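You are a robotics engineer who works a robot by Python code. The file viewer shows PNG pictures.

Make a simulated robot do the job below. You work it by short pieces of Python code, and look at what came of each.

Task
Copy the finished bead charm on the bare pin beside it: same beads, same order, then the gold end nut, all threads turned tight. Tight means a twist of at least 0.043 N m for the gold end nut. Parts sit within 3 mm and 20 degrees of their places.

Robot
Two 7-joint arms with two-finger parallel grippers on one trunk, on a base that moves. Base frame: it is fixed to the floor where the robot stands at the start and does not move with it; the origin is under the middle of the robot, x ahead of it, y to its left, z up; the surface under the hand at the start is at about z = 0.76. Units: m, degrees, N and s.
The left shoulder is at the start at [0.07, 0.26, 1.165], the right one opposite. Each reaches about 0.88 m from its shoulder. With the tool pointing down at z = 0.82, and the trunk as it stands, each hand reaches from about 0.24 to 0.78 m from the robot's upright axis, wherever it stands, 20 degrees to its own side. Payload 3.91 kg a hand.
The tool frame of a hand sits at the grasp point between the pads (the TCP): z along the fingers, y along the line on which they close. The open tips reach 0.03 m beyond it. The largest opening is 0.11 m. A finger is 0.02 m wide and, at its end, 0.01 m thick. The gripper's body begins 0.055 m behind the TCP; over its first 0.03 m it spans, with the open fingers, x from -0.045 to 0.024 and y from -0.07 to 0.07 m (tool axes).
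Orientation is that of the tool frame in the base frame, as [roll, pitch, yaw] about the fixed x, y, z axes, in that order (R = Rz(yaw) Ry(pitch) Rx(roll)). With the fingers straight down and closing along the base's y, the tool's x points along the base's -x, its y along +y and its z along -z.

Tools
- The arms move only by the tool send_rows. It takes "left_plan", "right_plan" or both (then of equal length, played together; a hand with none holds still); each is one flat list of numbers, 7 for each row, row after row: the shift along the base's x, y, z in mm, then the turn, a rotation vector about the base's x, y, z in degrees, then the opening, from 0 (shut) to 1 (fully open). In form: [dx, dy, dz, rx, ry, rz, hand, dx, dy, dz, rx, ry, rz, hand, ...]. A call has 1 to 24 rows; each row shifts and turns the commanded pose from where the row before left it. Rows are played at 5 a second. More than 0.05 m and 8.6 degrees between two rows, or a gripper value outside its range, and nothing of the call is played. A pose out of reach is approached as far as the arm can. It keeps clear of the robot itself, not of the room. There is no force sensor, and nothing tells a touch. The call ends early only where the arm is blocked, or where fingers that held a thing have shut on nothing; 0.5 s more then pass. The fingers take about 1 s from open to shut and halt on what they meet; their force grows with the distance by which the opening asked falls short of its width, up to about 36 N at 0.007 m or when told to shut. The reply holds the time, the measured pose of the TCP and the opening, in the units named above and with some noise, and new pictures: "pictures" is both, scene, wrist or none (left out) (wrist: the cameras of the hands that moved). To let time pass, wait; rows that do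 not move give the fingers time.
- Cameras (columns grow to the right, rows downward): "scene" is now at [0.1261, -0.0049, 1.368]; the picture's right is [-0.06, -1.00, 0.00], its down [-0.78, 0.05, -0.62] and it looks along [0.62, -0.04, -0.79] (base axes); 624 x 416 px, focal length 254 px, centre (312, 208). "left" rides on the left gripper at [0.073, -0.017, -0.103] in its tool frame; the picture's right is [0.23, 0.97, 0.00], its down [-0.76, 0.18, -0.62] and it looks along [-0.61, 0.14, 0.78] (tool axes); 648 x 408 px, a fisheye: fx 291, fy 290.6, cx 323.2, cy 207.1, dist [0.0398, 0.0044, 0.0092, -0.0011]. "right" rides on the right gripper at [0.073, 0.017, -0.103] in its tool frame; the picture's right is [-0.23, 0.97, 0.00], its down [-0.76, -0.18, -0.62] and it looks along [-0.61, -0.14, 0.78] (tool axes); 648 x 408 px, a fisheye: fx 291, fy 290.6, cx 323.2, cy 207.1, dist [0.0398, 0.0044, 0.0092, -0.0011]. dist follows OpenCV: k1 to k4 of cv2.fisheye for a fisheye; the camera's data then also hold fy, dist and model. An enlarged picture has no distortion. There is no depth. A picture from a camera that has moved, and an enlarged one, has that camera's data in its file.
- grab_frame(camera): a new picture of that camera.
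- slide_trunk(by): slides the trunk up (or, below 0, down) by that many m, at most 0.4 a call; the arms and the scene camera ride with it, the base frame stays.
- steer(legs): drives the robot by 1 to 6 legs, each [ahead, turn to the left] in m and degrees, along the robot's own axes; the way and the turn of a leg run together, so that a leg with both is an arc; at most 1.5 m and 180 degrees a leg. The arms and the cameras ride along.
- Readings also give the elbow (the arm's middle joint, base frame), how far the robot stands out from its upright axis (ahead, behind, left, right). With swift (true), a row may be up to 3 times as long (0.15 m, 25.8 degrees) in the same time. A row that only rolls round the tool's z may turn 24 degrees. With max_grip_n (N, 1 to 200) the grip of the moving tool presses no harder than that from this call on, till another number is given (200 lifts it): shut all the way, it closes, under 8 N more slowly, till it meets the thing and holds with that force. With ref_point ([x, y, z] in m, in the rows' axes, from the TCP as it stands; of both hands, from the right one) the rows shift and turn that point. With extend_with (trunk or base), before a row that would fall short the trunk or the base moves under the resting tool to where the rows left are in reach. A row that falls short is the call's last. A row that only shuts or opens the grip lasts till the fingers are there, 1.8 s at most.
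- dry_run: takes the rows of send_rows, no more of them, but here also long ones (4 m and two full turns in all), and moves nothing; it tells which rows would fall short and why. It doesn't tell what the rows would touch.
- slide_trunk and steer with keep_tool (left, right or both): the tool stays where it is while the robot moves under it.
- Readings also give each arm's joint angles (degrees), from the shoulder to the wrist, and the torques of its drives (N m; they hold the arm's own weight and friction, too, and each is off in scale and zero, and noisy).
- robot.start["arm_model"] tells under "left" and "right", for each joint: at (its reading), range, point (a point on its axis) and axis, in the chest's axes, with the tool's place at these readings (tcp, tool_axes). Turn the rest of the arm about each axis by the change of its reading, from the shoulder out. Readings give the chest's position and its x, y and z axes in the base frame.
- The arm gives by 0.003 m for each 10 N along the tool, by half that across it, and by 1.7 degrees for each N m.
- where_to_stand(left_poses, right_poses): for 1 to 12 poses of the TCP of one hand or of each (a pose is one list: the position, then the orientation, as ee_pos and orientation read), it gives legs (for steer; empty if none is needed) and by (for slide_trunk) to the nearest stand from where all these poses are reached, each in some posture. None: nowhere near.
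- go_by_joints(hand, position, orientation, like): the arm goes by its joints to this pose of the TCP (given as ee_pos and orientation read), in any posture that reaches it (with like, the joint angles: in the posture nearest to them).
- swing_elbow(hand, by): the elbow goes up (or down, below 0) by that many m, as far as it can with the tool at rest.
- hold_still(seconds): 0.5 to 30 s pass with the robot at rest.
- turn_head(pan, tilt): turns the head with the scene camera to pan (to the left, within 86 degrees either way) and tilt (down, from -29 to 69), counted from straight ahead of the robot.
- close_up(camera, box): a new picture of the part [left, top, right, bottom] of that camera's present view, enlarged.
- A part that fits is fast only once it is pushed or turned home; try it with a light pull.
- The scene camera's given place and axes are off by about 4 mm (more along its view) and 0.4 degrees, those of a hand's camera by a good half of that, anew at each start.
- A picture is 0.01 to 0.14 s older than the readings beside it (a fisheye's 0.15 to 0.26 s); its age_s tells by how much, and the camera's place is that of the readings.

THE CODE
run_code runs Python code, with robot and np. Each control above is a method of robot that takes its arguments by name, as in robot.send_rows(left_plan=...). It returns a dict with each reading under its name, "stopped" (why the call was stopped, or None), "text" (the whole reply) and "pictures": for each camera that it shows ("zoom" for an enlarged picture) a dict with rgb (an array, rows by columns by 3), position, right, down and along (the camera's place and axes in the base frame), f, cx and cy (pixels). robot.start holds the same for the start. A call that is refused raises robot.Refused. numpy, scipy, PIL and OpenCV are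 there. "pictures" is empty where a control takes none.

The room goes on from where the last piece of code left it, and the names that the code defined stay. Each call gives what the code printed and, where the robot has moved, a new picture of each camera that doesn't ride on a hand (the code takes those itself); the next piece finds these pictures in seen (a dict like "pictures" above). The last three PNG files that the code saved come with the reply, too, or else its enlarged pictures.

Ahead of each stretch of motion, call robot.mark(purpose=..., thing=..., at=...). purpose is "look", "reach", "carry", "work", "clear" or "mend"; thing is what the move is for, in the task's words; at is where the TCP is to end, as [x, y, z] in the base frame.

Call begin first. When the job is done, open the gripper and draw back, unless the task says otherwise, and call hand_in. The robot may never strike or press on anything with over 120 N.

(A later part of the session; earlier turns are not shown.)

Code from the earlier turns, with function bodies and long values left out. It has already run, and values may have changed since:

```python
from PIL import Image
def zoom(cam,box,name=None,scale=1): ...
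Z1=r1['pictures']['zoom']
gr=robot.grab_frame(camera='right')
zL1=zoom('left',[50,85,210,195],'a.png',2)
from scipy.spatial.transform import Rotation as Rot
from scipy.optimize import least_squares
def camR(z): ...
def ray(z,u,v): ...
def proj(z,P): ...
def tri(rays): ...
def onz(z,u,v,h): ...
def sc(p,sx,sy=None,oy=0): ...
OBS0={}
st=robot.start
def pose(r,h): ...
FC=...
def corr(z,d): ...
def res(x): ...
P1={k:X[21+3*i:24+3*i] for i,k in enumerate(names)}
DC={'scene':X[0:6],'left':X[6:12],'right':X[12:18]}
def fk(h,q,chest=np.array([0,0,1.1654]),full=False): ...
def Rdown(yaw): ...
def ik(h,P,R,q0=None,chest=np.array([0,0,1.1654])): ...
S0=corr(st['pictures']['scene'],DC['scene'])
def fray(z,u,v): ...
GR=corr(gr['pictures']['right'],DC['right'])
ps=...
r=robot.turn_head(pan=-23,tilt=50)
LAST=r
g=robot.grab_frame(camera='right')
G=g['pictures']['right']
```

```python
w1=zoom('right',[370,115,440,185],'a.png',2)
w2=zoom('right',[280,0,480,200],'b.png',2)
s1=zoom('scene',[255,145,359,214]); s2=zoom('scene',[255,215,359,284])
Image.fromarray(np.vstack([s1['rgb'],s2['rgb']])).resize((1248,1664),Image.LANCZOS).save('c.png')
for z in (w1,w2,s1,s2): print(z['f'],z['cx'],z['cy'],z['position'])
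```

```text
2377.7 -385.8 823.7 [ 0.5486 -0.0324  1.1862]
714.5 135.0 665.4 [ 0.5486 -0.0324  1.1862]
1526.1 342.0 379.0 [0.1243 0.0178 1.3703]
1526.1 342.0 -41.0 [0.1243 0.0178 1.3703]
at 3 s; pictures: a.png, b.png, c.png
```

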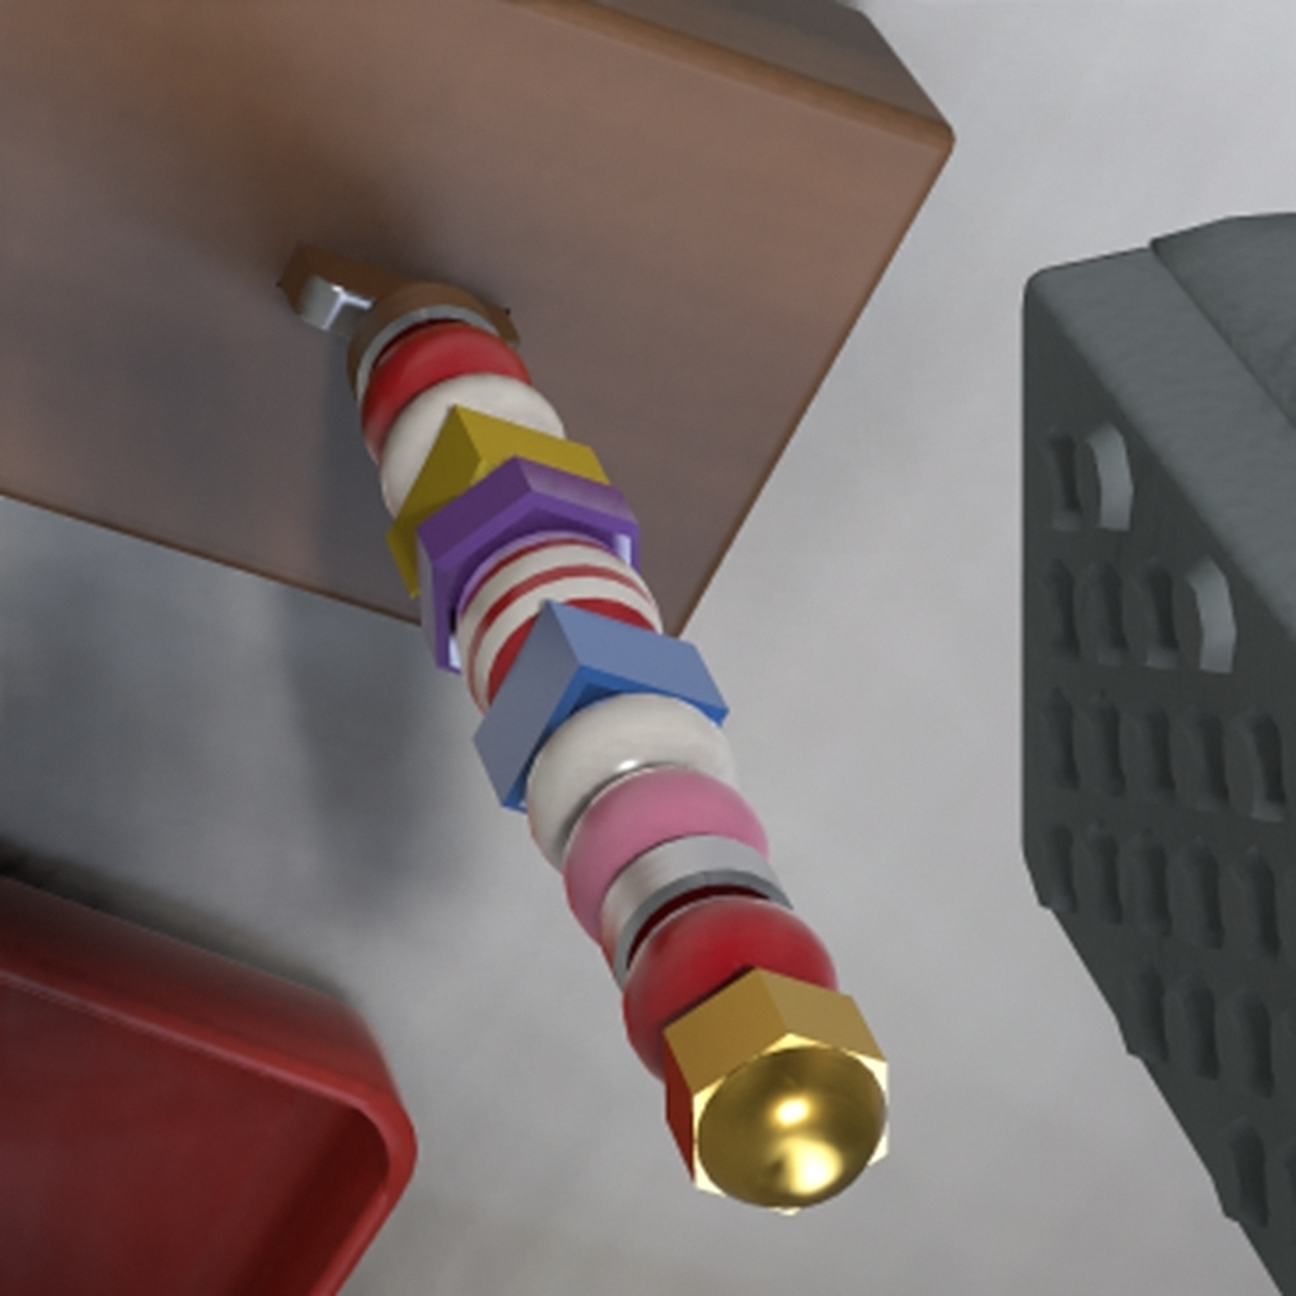

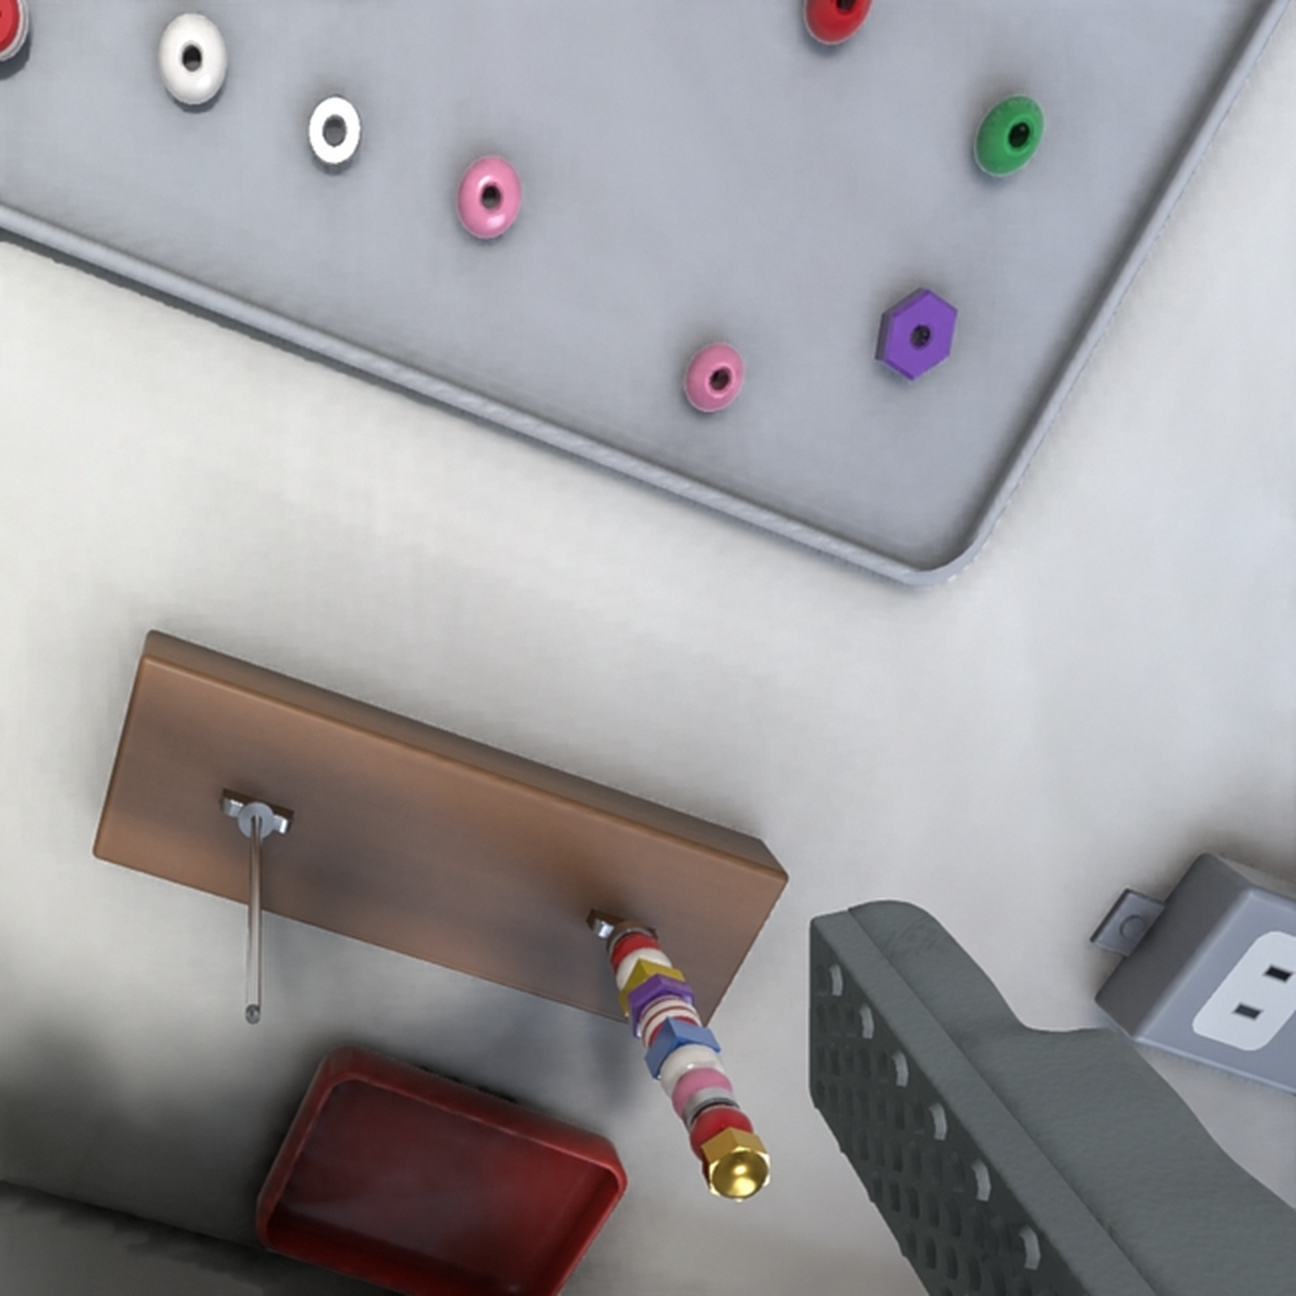

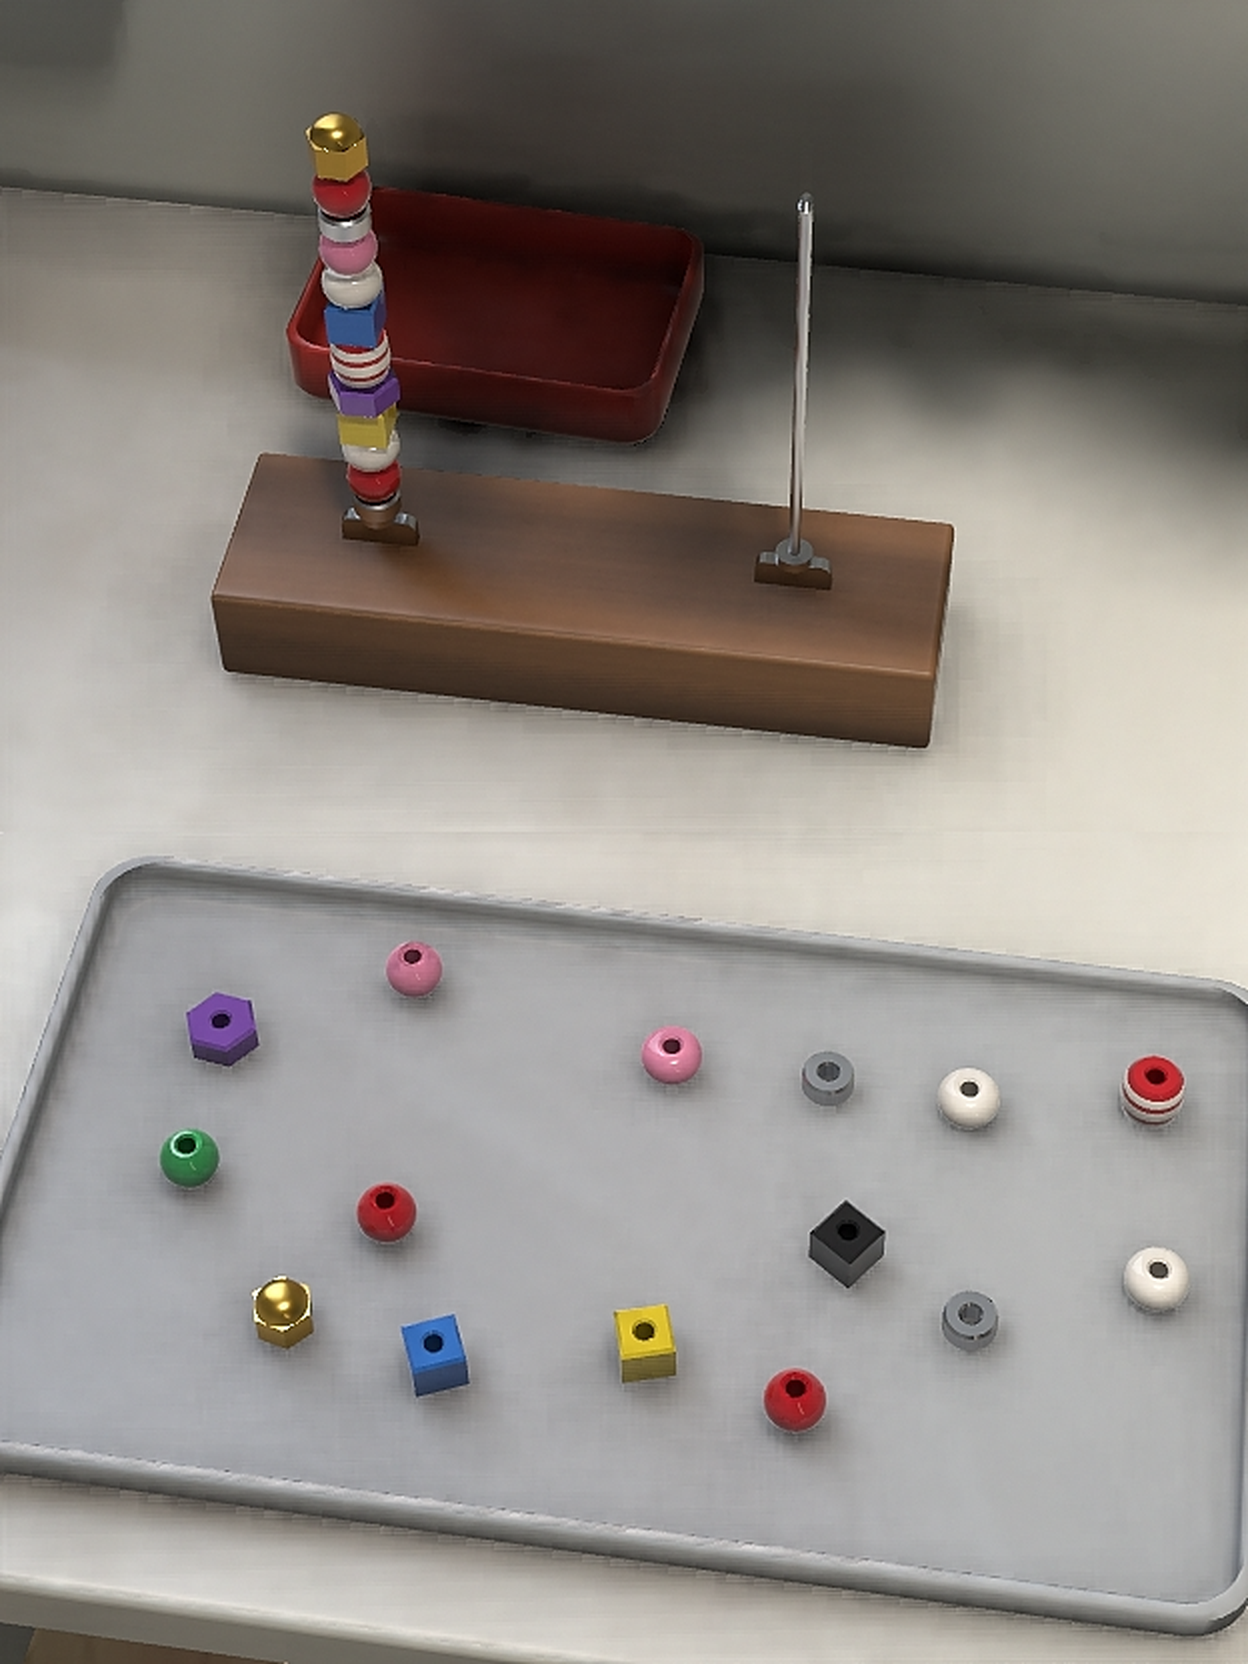

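```python
class S: pass
C=S(); C.p=np.array([0.6220,-0.0203,1.0846]); C.yaw=22.07; C.o=1.0; LOG=[]
def send(samples,grip=None,pictures=None):
    """samples: list of (pos,yaw,opening 0..1)"""
    plan=[];p,y=C.p.copy(),C.yaw
    for P,Y,O in samples:
        plan+=[float(v) for v in (np.array(P)-p)*1000]+[0.,0.,float(Y-y),float(O)]; p,y=np.array(P,float),Y
    kw={}
    if grip: kw['max_grip_n']=grip
    if pictures: kw['pictures']=pictures
    r=robot.send_rows(right_plan=plan,**kw)
    C.p,C.yaw,C.o=p,y,samples[-1][2]
    pm,Rm=pose(r,'right'); er=np.degrees(Rot.from_matrix(Rm@Rdown(C.yaw).T).as_rotvec())
    LOG.append((C.p.copy(),C.yaw,r)); global LAST; LAST=r
    print('t',r['clock'],'cmd',C.p,round(C.yaw,1),'err mm',np.round((pm-C.p)*1000,1),'deg',np.round(er,2),'gap',r['right_finger_gap'],'stop',r['stopped'],'chest z',r['chest position'][2])
    return r
def path(pts,yaw=None,o=None,step=0.04,rad=0.03,nmin=2,yspan=(0,1),ospan=(0,1)):
    """rounded polyline from the commanded pose through pts, eased at both ends"""
    W=[C.p.copy()]+[np.array(p,float) for p in pts]; D=[W[0]]
    for i in range(1,len(W)-1):
        a,b,c=W[i-1],W[i],W[i+1]; la,lc=np.linalg.norm(a-b),np.linalg.norm(c-b)
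        A=b+(a-b)/la*min(rad,la*.5); B=b+(c-b)/lc*min(rad,lc*.5)
        D+=[(1-t)**2*A+2*t*(1-t)*b+t*t*B for t in np.linspace(0,1,12)]
    D=np.array(D+[W[-1]]); L=np.r_[0,np.cumsum(np.linalg.norm(np.diff(D,axis=0),axis=1))]
    yaw=C.yaw if yaw is None else yaw; o=C.o if o is None else o
    for n in range(nmin,60):
        w=np.ones(n)
        if n>=3: w[0]=.5; w[-1]=.3
        if n>=5: w[-2]=.7
        s=np.cumsum(w)/w.sum()
        fy=np.clip((s-yspan[0])/(yspan[1]-yspan[0]),0,1); fo=np.clip((s-ospan[0])/(ospan[1]-ospan[0]),0,1)
        if L[-1]*w.max()/w.sum()<=step and abs(yaw-C.yaw)*np.diff(np.r_[0,fy]).max()<=8.4: break
    return [(np.array([np.interp(si*L[-1],L,D[:,k]) for k in range(3)]),C.yaw+(yaw-C.yaw)*a,C.o+(o-C.o)*b) for si,a,b in zip(s,fy,fo)]
def dry(samples):
    plan=[];p,y=C.p.copy(),C.yaw
    for P,Y,O in samples:
        plan+=[float(v) for v in (np.array(P)-p)*1000]+[0.,0.,float(Y-y),float(O)]; p,y=np.array(P,float),Y
    return robot.dry_run(right_plan=plan)['text']
V1=dict(p=C.p.copy(),yaw=C.yaw,r=LAST)
T=np.r_[P1['spacerB'][:2],0.825]
sm=path([[0.49,-0.043,0.91],T],yaw=190,o=0.026/0.11)
print(len(sm)); txt=dry(sm); print(txt)
```

```text
22
every row is in reach
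at 3 s; pictures: scene
```

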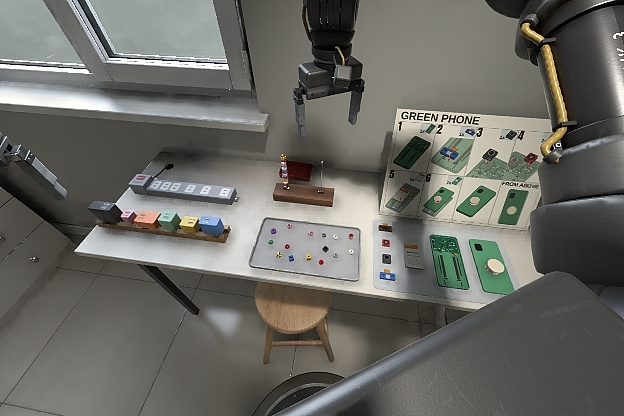

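```python
w3=zoom('right',[285,90,355,160]); s3=zoom('scene',[278,75,382,144])
robot.mark(purpose='reach',thing='silver spacer bead',at=[0.469,-0.047,0.795])
r=send(sm,grip=10)
V2=dict(p=C.p.copy(),yaw=C.yaw,r=r)
print(r['text'])
w4=zoom('right',[180,0,470,290],'a.png',2)
s4=zoom('scene',[285,215,389,284],'b.png',2)
im=Image.new('RGB',(1272,648)); im.paste(Image.fromarray(w3['rgb']),(0,0)); im.paste(Image.fromarray(s3['rgb']),(648,0)); im.save('c.png')
```

```text
t 7.9 cmd [ 0.4688 -0.047   0.825 ] 190.0 err mm [-0.4  0.3 -0.6] deg [-0.03  0.2  -0.2 ] gap 0.0405 stop None chest z 1.1658
clock: 7.9
left_ee_pos: [0.4001, 0.4917, 1.0867]
left_orientation: [-180.0, -0.1, -157.8]
left_finger_gap: 0.1099
left_joint angles: [126.0, 31.9, -117.7, 89.3, -83.7, 30.0, 141.6]
left_joint torques: [28.23, -2.72, 6.11, -3.33, -0.11, 0.11, -0.15]
left_elbow: [0.1627, 0.5391, 1.3499]
right_ee_pos: [0.4684, -0.0467, 0.8244]
right_orientation: [-180.0, 0.2, 9.8]
right_finger_gap: 0.0405
right_joint angles: [101.4, 28.3, -126.2, 123.7, -58.6, -7.6, 12.2]
right_joint torques: [18.97, 0.91, 5.36, -0.31, -0.13, 0.1, -0.17]
right_elbow: [0.5379, -0.2322, 1.2148]
right joints allow a turn about the tool's z of: [160.0, -180.0]
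trunk travel left (down, up): [-0.675, 0.265]
robot x, y, heading: [-0.0026, -0.002, 22.2]
stands out: [0.609, 0.284, 0.519, 0.495]
chest position: [-0.0002, 0.0015, 1.1658]
chest axes: [[0.9268, 0.3757, -0.0002], [-0.3757, 0.9268, 0.0002], [0.0002, -0.0001, 1.0]]
head pan, tilt: [-22.9, 50.1]
at 9 s; pictures: scene, a.png, b.png, c.png
```

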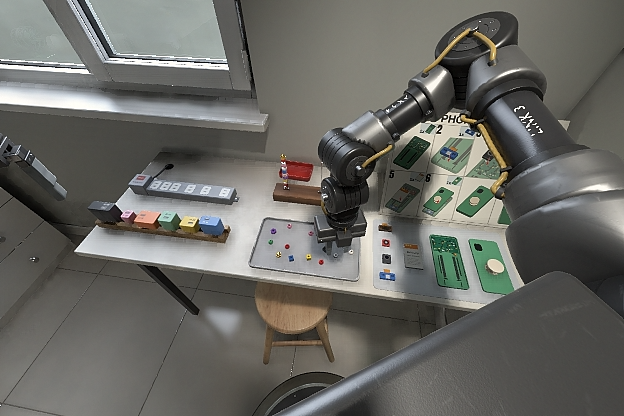

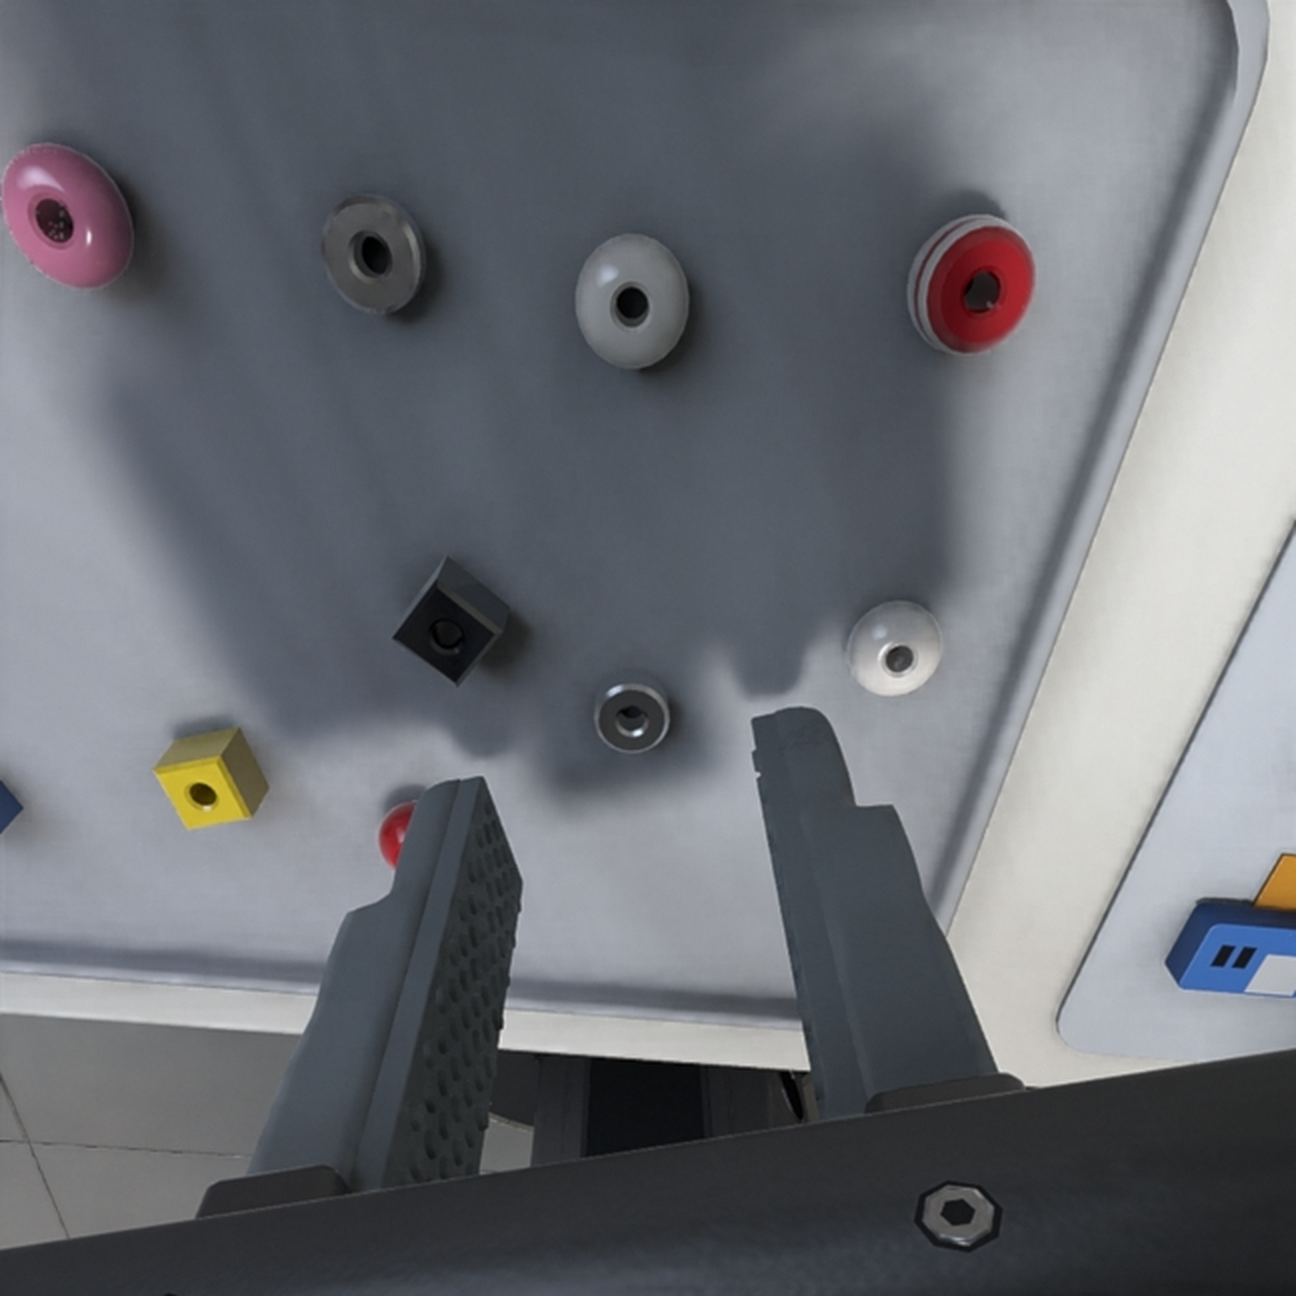

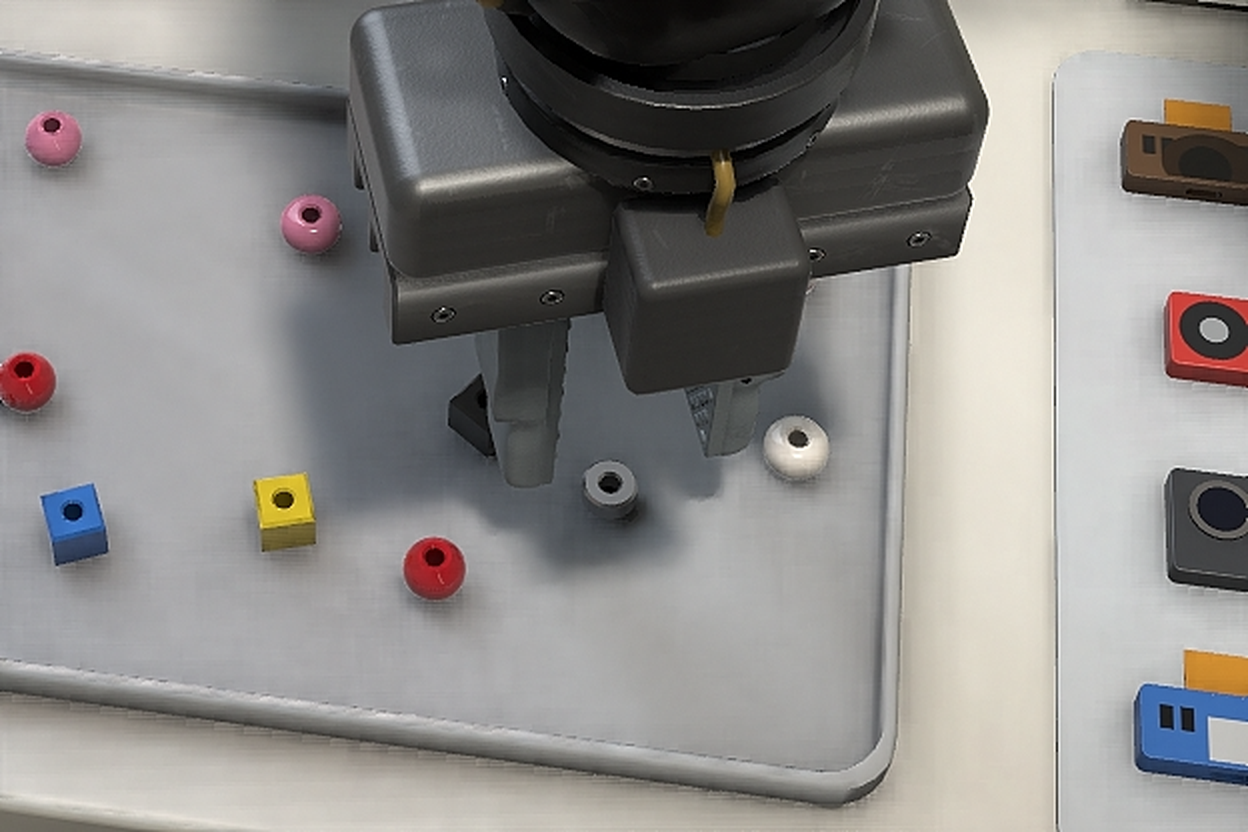

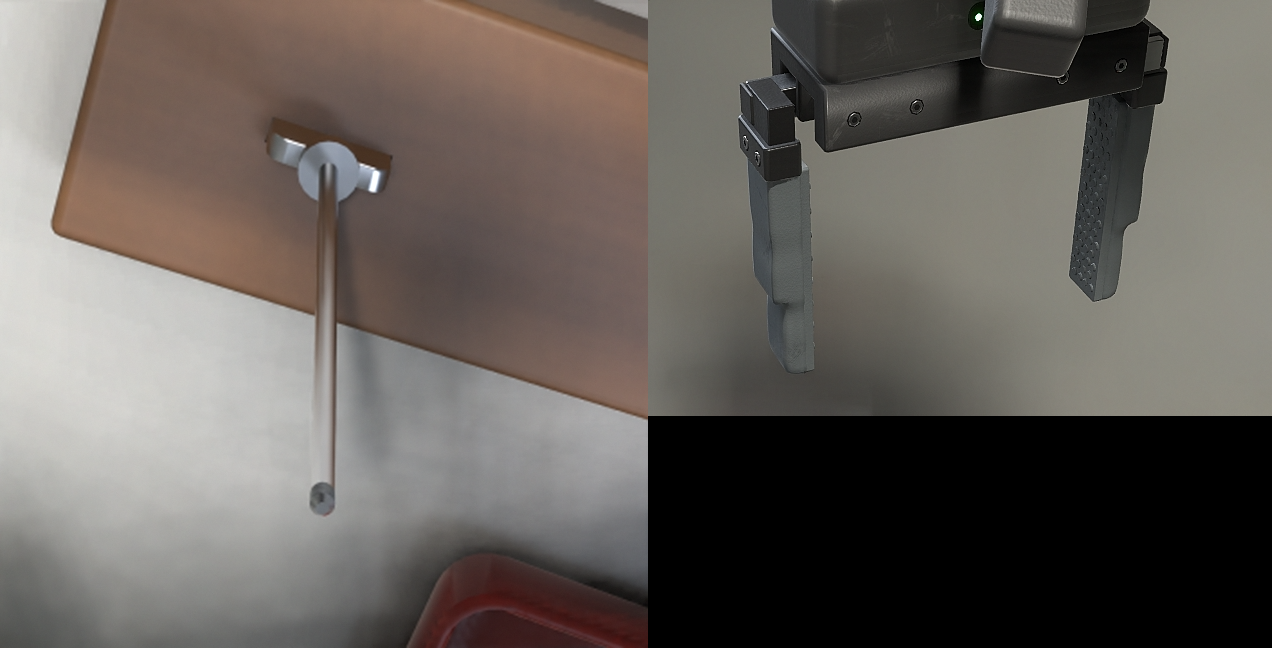

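```python
w5=zoom('right',[180,0,470,290],'a.png',2)
s5=zoom('scene',[285,215,389,284],'b.png',2)
w6=zoom('right',[270,140,380,250],'c.png',2)
for z in (w4,w5,w6,s4,s5): print(z['f'],z['cx'],z['cy'],z['position'],z['along'])
```

```text
505.4 319.1 476.0 [ 0.5433 -0.0511  0.9262] [-0.6248  0.0341 -0.78  ]
505.4 319.1 476.0 [ 0.5429 -0.0509  0.9282] [-0.6252  0.0348 -0.7796]
1669.1 313.0 396.5 [ 0.5429 -0.0509  0.9282] [-0.6252  0.0348 -0.7796]
1526.1 162.0 -41.0 [0.1243 0.0178 1.3707] [ 0.6415 -0.0095 -0.7671]
1526.1 162.0 -41.0 [0.1243 0.0178 1.3707] [ 0.6415 -0.0095 -0.7671]
at 9 s; pictures: a.png, b.png, c.png
```

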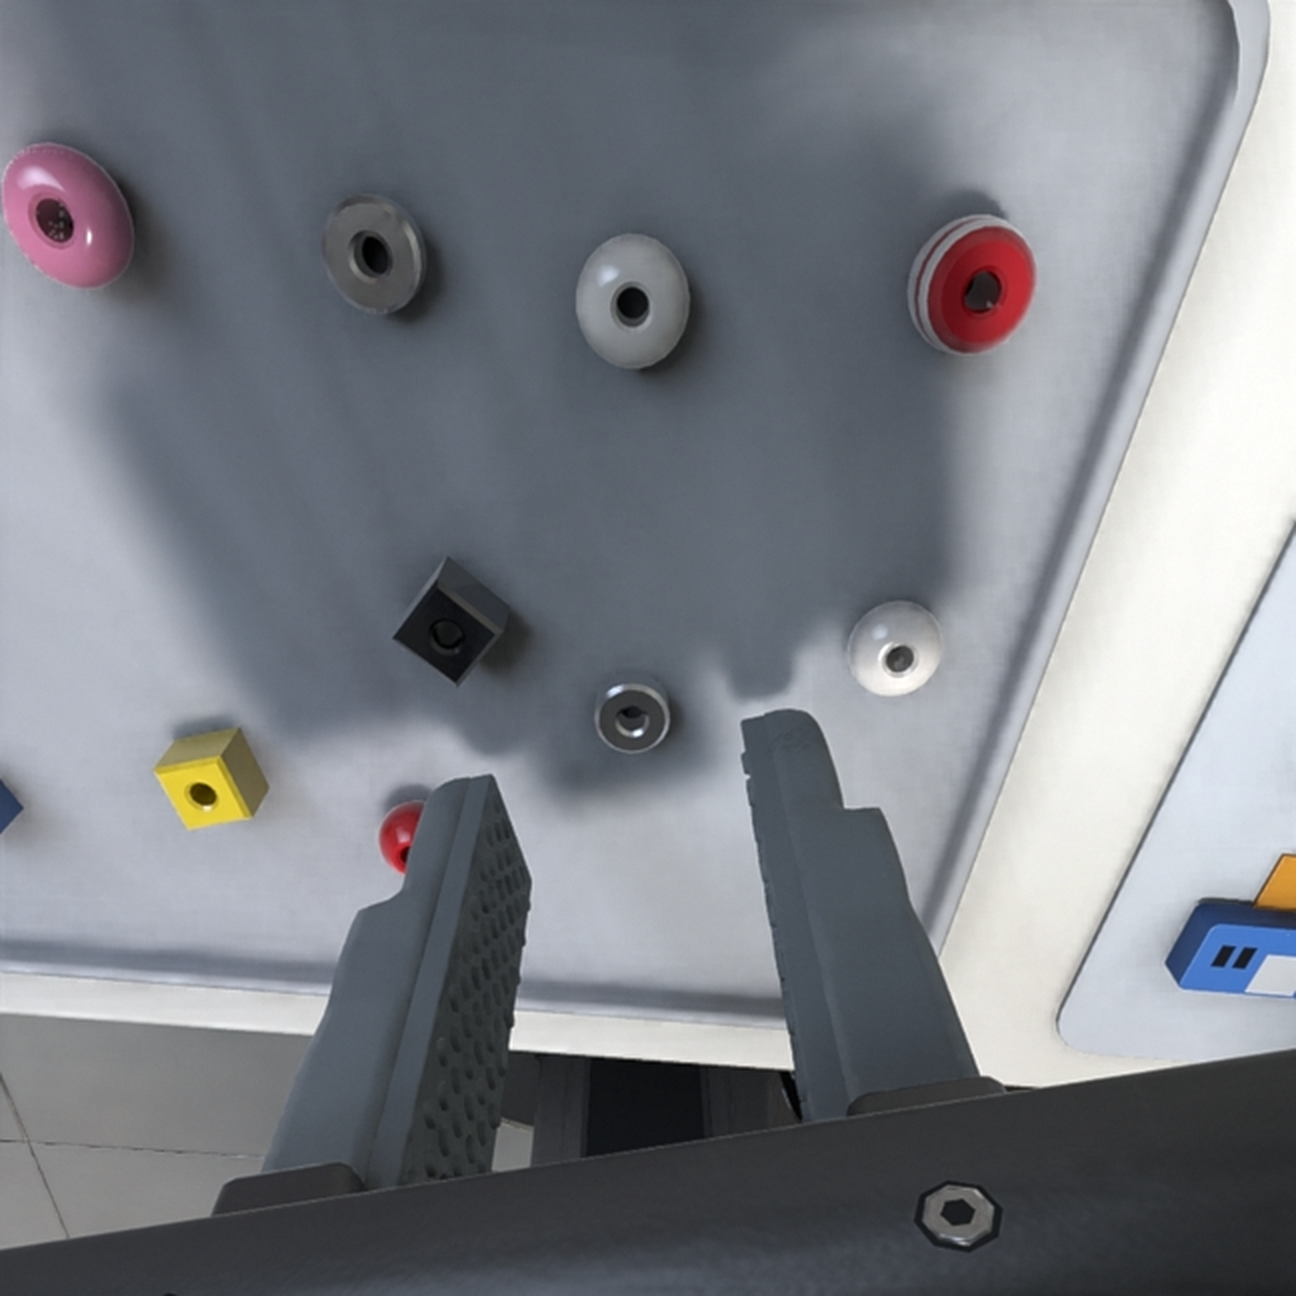

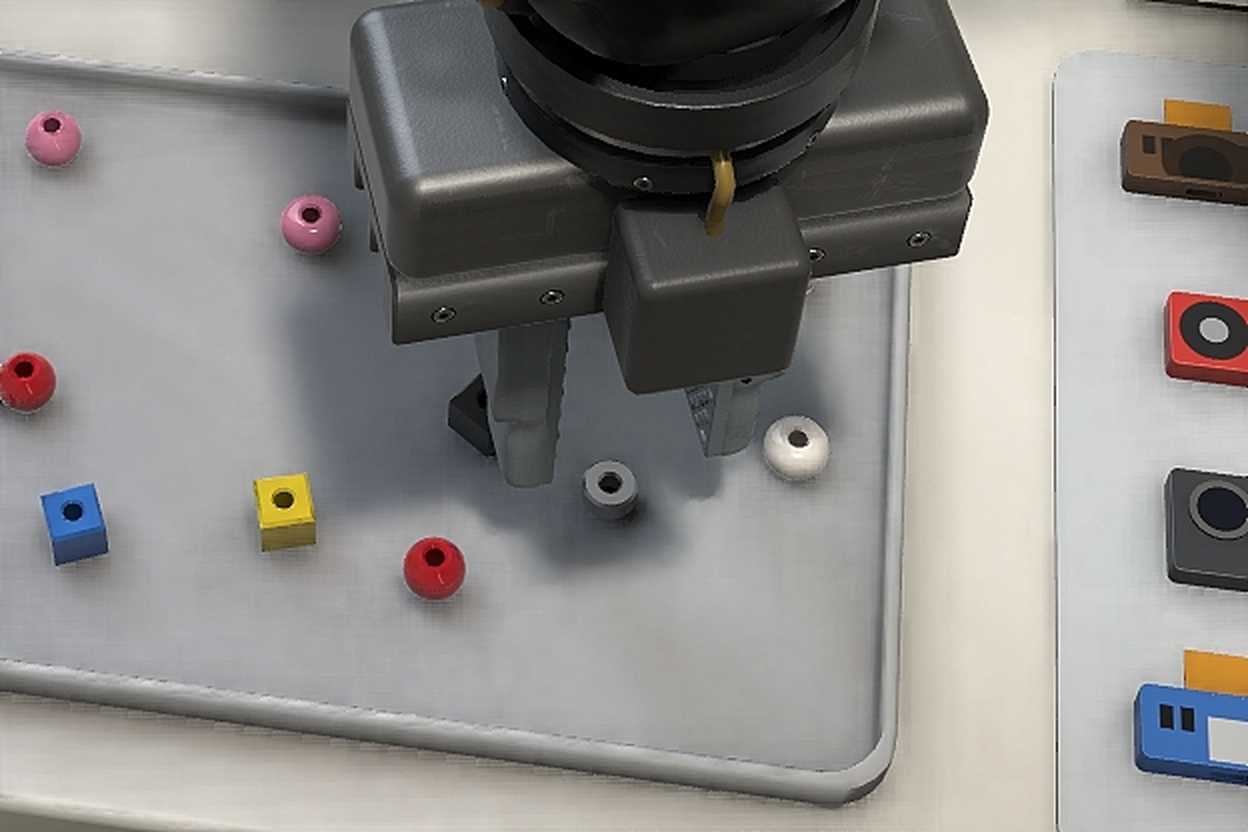

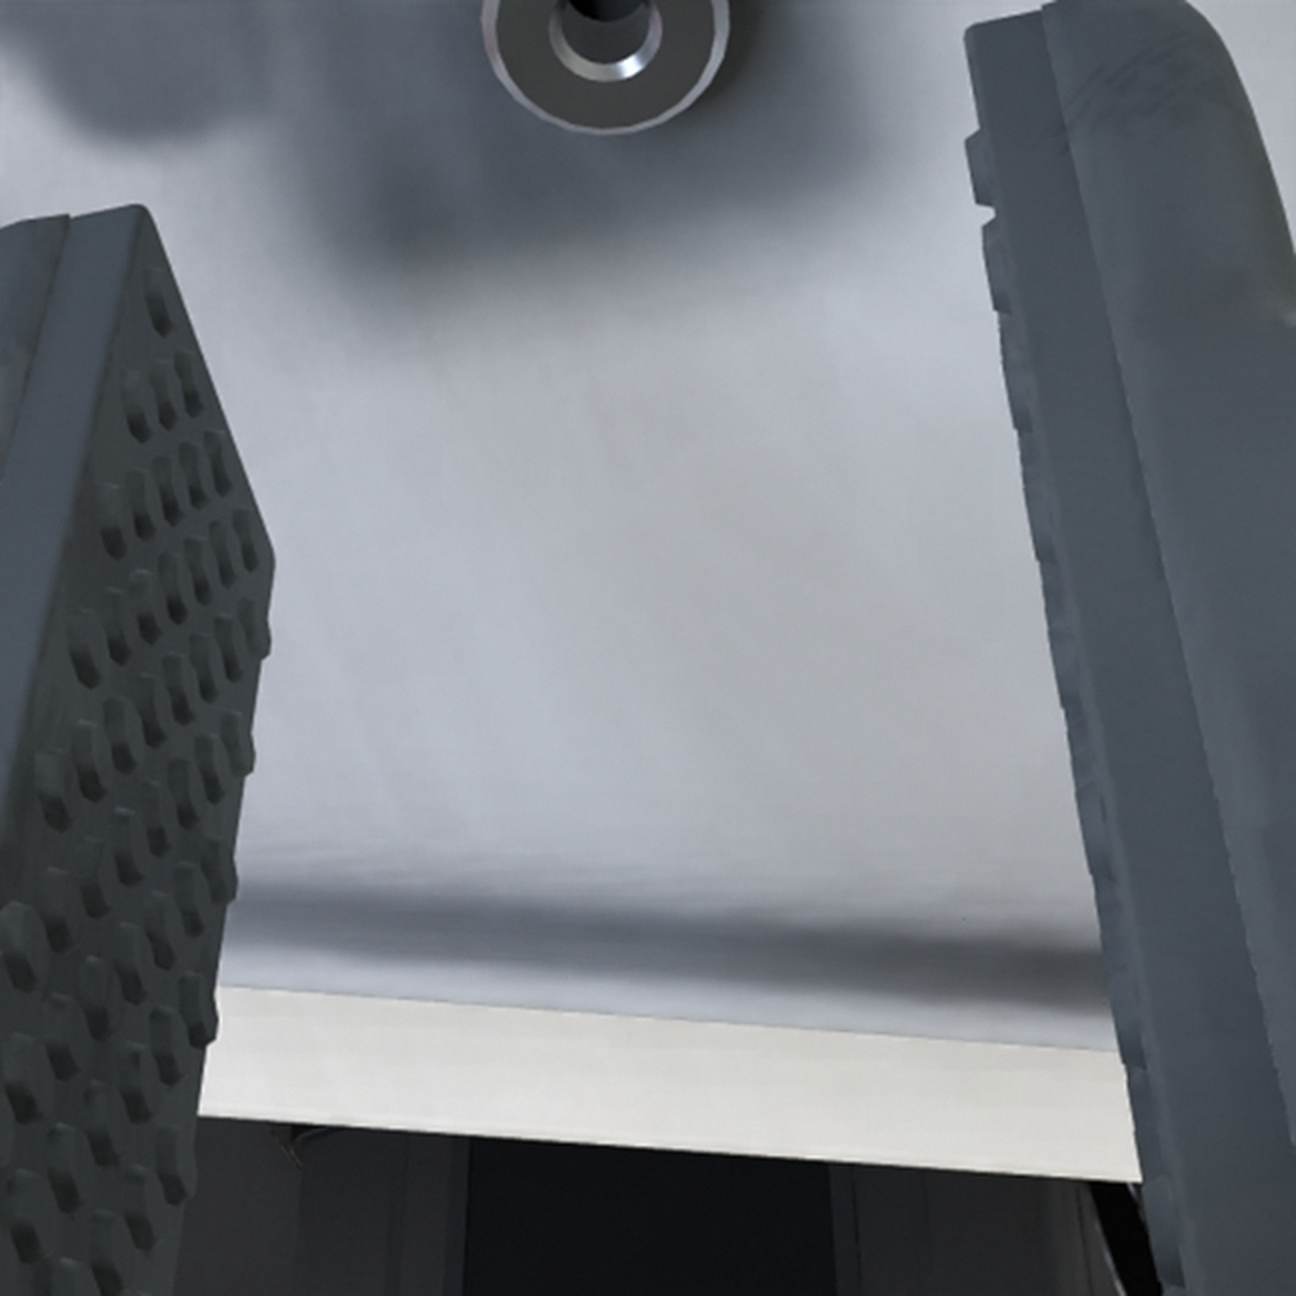

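```python
Rtc0=np.array([[-0.2282,-0.7620,-0.6061],[0.9736,-0.1786,-0.1421],[0.0,-0.6225,0.7826]]); u,_,vt=np.linalg.svd(Rtc0); Rtc0=u@vt; ptc0=np.array([0.073,0.017,-0.103])
def K(z): return (z['f'],z['cx'],z['cy'])
def nrm(z,p,s=1): p=sc(p,s); return ((p[0]-z['cx'])/z['f'],(p[1]-z['cy'])/z['f'],z['f'])
TV={'v0':(np.array([0.5688,-0.2526,1.0845]),Rdown(0)),'v1':(V1['p'],Rdown(V1['yaw'])),'v2':(V2['p']+[-.0003,.0002,-.0004],pose(V2['r'],'right')[1])}
SV={'s0':(Z1['position'],camR(Z1)),'s1':(s1['position'],camR(s1)),'s2':(s4['position'],camR(s4)),'l0':(zL1['position'],camR(zL1))}
OB=[]  # (view, point, (x,y,f), sigma px)
for k,o in OBS0.items():
    for c,z,p in o: OB.append(({'scene':'s0','left':'l0','right':'v0'}[c],k,nrm(z,p),1.5 if k in('tip','pinbase') else .6))
for k,p in dict(whiteA=(192,57),spacerA=(334,130),pinkrond=(491,195),pinkround=(720,378),purple=(920,335),green=(1019,134)).items(): OB.append(('v1',k,nrm(w2,p,2),.6))
OB+=[('v1','tip',nrm(w3,(321.5,499)),1.5),('v1','pinbase',nrm(w3,(328.5,173)),1)]
for k,p in dict(pinkround=(412,956),purple=(220,1020),green=(185,1144),redA=(385,1199),blue=(433,1342),yellow=(644,1330),redB=(795,1388),spacerB=(970,1313),black=(847,1230),whiteB=(1158,1270),stripe=(1156,1076),whiteA=(969,1088),spacerA=(828,1071),pinkrond=(672,1045)).items(): OB.append(('s1',k,nrm(s2,(p[0],p[1]-832),2),.6))
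OB+=[('s1','tip',nrm(s1,(805,199),2),1),('s1','pinbase',nrm(s1,(795,551),2),1)]
for k,p in dict(pinkrond=(52,220),spacerA=(371,255),whiteA=(632,303),stripe=(984,290),black=(446,635),whiteB=(899,660),spacerB=(632,720),yellow=(201,795)).items(): OB.append(('v2',k,nrm(w5,p,2),.7))
for k,p in dict(pinkround=(51,124.5),pinkrond=(311,213.5),redA=(24,368),blue=(72.5,511),yellow=(283.5,498.5),redB=(435,556.5),spacerB=(609.5,482),whiteB=(798,438.5)).items(): OB.append(('s2',k,nrm(s4,p,2),.6))
# finger corners: (view of camera, tool view, sx, sy, gap or key, obs, sigma)
FO=[]
for h,sx,sy,c,z,p in FC:
    if h=='right': FO.append(('v0' if c=='right' else 's0','v0',sx,sy,.1099,nrm(z,p),2 if c=='right' else 1.5))
FO+=[('s1','v1',1,-1,.1099,nrm(s3,(1094-648,301)),1.5),('s1','v1',-1,-1,.1099,nrm(s3,(1069.5-648,275)),1.5),('s1','v1',1,1,.1099,nrm(s3,(814-648,371)),1.5)]
FO+=[('v2','v2',1,-1,'a',nrm(w6,(146,204),2),2),('v2','v2',-1,-1,'a',nrm(w6,(275,557),2),2),('v2','v2',1,1,'a',nrm(w6,(964,29),2),2),('s2','v2',-1,1,'b',nrm(s4,(707,457),2),1.5),('s2','v2',-1,-1,'b',nrm(s4,(553,483),2),1.5)]
def BA(verbose=True):
    global Rtc,ptc,PW,FW,FZ,FG,TVf,SVf,DS
    tv=list(TV);sv=list(SV);pn=sorted({o[1] for o in OB}); gk=sorted({o[4] for o in FO if isinstance(o[4],str)})
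    def unpack(x):
        i=0;m=x[:6];ds=x[6:12];fw,fz,fg=x[12:15];i=15
        gp=dict(zip(gk,x[i:i+len(gk)]));i+=len(gk)
        dt=x[i:i+6*len(tv)].reshape(-1,6);i+=6*len(tv); dv=x[i:i+6*len(sv)].reshape(-1,6);i+=6*len(sv)
        P=dict(zip(pn,x[i:].reshape(-1,3)))
        Rm=Rtc0@Rot.from_rotvec(m[3:]).as_matrix();pm=ptc0+m[:3]; T={};CAM={}
        for k,d in zip(tv,dt):
            p=TV[k][0]+d[:3];R=Rot.from_rotvec(d[3:]).as_matrix()@TV[k][1];T[k]=(p,R);CAM[k]=(p+R@pm,R@Rm)
        for k,d in zip(sv,dv):
            e=d+(ds if k[0]=='s' else 0);p,R=SV[k];CAM[k]=(p+R@e[:3],R@Rot.from_rotvec(e[3:]).as_matrix())
        return m,ds,fw,fz,fg,gp,dt,dv,P,Rm,pm,T,CAM
    def f(x):
        m,ds,fw,fz,fg,gp,dt,dv,P,Rm,pm,T,CAM=unpack(x);out=[]
        def e(v,X,o,s):
            p,R=CAM[v];q=R.T@(X-p);out.extend([(q[0]/q[2]-o[0])*o[2]/s,(q[1]/q[2]-o[1])*o[2]/s])
        for v,k,o,s in OB: e(v,P[k],o,s)
        for v,t,sx,sy,g,o,s in FO:
            g=gp[g] if isinstance(g,str) else g; e(v,T[t][0]+T[t][1]@np.array([sx*fw,sy*(g/2+fg),fz]),o,s)
        out+=list(m[:3]/.002)+list(m[3:]/np.radians(.25))+list(ds[:3]/.004)+list(ds[3:]/np.radians(.4))+[(fw-.01)/.002,(fz-.03)/.003,fg/.001]
        for d in dt: out+=list(d[:3]/.0006)+list(d[3:]/np.radians(.1))
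        for k,d in zip(sv,dv): out+=list(d[:3]/(.001 if k[0]=='s' else .0025))+list(d[3:]/np.radians(.06 if k[0]=='s' else .27))
        return np.array(out)
    x0=np.r_[np.zeros(12),.0095,.029,.0005,[.035]*len(gk),np.zeros(6*len(tv)+6*len(sv)),np.array([P1[k] for k in pn]).ravel()]
    s=least_squares(f,x0,x_scale=1e-3); m,ds,FW,FZ,FG,gp,dt,dv,PW,Rtc,ptc,TVf,SVf=unpack(s.x); DS=ds
    sd=np.sqrt(np.diag(np.linalg.inv(s.jac.T@s.jac)))
    print('cost',s.cost,len(s.fun)-len(x0));print('mount',m[:3]*1000,np.degrees(m[3:]),sd[:3]*1000);print('scene',ds[:3]*1000,np.degrees(ds[3:]));print('finger',FW,FZ,FG,sd[12:15],gp)
    for k,d in zip(tv+sv,np.r_[dt,dv]): print(k,np.round(d[:3]*1000,2),np.round(np.degrees(d[3:]),2))
    for k,d in zip(pn,sd[-3*len(pn):].reshape(-1,3)): print(k,PW[k],d)
    for o,rr in zip(OB+FO,s.fun[:2*len(OB+FO)].reshape(-1,2)):
        if np.abs(rr).max()>2: print('outlier',o[:2],rr)
BA()
```

```text
cost 19.267957405049092 156
mount [0.4972 1.3229 1.5716] [-0.0817  0.0359  0.083 ] [0.4066 0.3321 1.3647]
scene [-1.2639 -2.6985  2.4773] [ 0.312  -0.2264 -0.046 ]
finger 0.009602841366915554 0.02811735429971253 0.0009036257315096667 [0.0001 0.0014 0.0002] {'a': np.float64(0.03420280917555329), 'b': np.float64(0.03204213192640652)}
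v0 [0.08 0.15 0.05] [-0.    0.01 -0.04]
v1 [ 0.3  -0.05  0.03] [ 0.   -0.05 -0.02]
v2 [-0.45  0.01 -0.14] [ 0.   -0.    0.04]
s0 [-0.06 -0.03 -0.36] [ 0.01 -0.01  0.01]
s1 [ 0.01 -0.2   0.01] [-0.01 -0.01 -0.01]
s2 [-0.03  0.06  0.51] [-0.    0.01  0.  ]
l0 [-2.21  0.03 -1.44] [ 0.04 -0.04 -0.16]
black [ 0.4879 -0.0203  0.7773] [0.0005 0.0005 0.0016]
blue [0.4608 0.0716 0.7773] [0.0006 0.0006 0.0016]
green [0.5126 0.1305 0.7774] [0.0006 0.0007 0.0016]
pinbase [ 0.6781 -0.014   0.8024] [0.0007 0.0006 0.0017]
pinkrond [0.5407 0.0188 0.7744] [0.0005 0.0005 0.0016]
pinkround [0.5656 0.081  0.7773] [0.0006 0.0006 0.0016]
purple [0.5501 0.1263 0.7733] [0.0006 0.0007 0.0016]
redA [0.4974 0.0841 0.7771] [0.0006 0.0006 0.0016]
redB [ 0.4488 -0.0071  0.777 ] [0.0005 0.0005 0.0016]
spacerA [ 0.5347 -0.0181  0.7716] [0.0005 0.0005 0.0016]
spacerB [ 0.4696 -0.0469  0.7718] [0.0005 0.0005 0.0016]
stripe [ 0.5272 -0.0937  0.7793] [0.0005 0.0005 0.0016]
tip [ 0.6775 -0.014   0.9183] [0.0006 0.0005 0.0016]
whiteA [ 0.5278 -0.0507  0.7742] [0.0005 0.0005 0.0016]
whiteB [ 0.4786 -0.0894  0.7743] [0.0005 0.0005 0.0016]
yellow [0.4631 0.0255 0.7773] [0.0005 0.0005 0.0016]
at 9 s; pictures: none, as the robot has not moved
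```

```python
def setcam(z,p,R):
    z2=dict(z); z2['position']=np.array(p); z2['right'],z2['down'],z2['along']=R.T; return z2
def wcam(z,p=None,R=None):
    p=C.p if p is None else p; R=Rdown(C.yaw) if R is None else R; return setcam(z,p+R@ptc,R@Rtc)
def tcam(z): return setcam(z,ptc,Rtc)
def wzoom(P,half=55):
    u,v=proj(wcam(G),P); return zoom('right',[float(u-half),float(v-half),float(u+half),float(v+half)])
y1=setcam(wzoom(PW['yellow'],28),*SVf['v2']); y2=setcam(wzoom(PW['spacerB'],28),*SVf['v2']); y3=setcam(wzoom(PW['black'],28),*SVf['v2']); y4=setcam(wzoom(PW['whiteB'],28),*SVf['v2'])
Image.fromarray(np.vstack([np.hstack([y1['rgb'],y2['rgb']]),np.hstack([y3['rgb'],y4['rgb']])])).save('a.png')
```

```text
at 9 s; pictures: a.png
```

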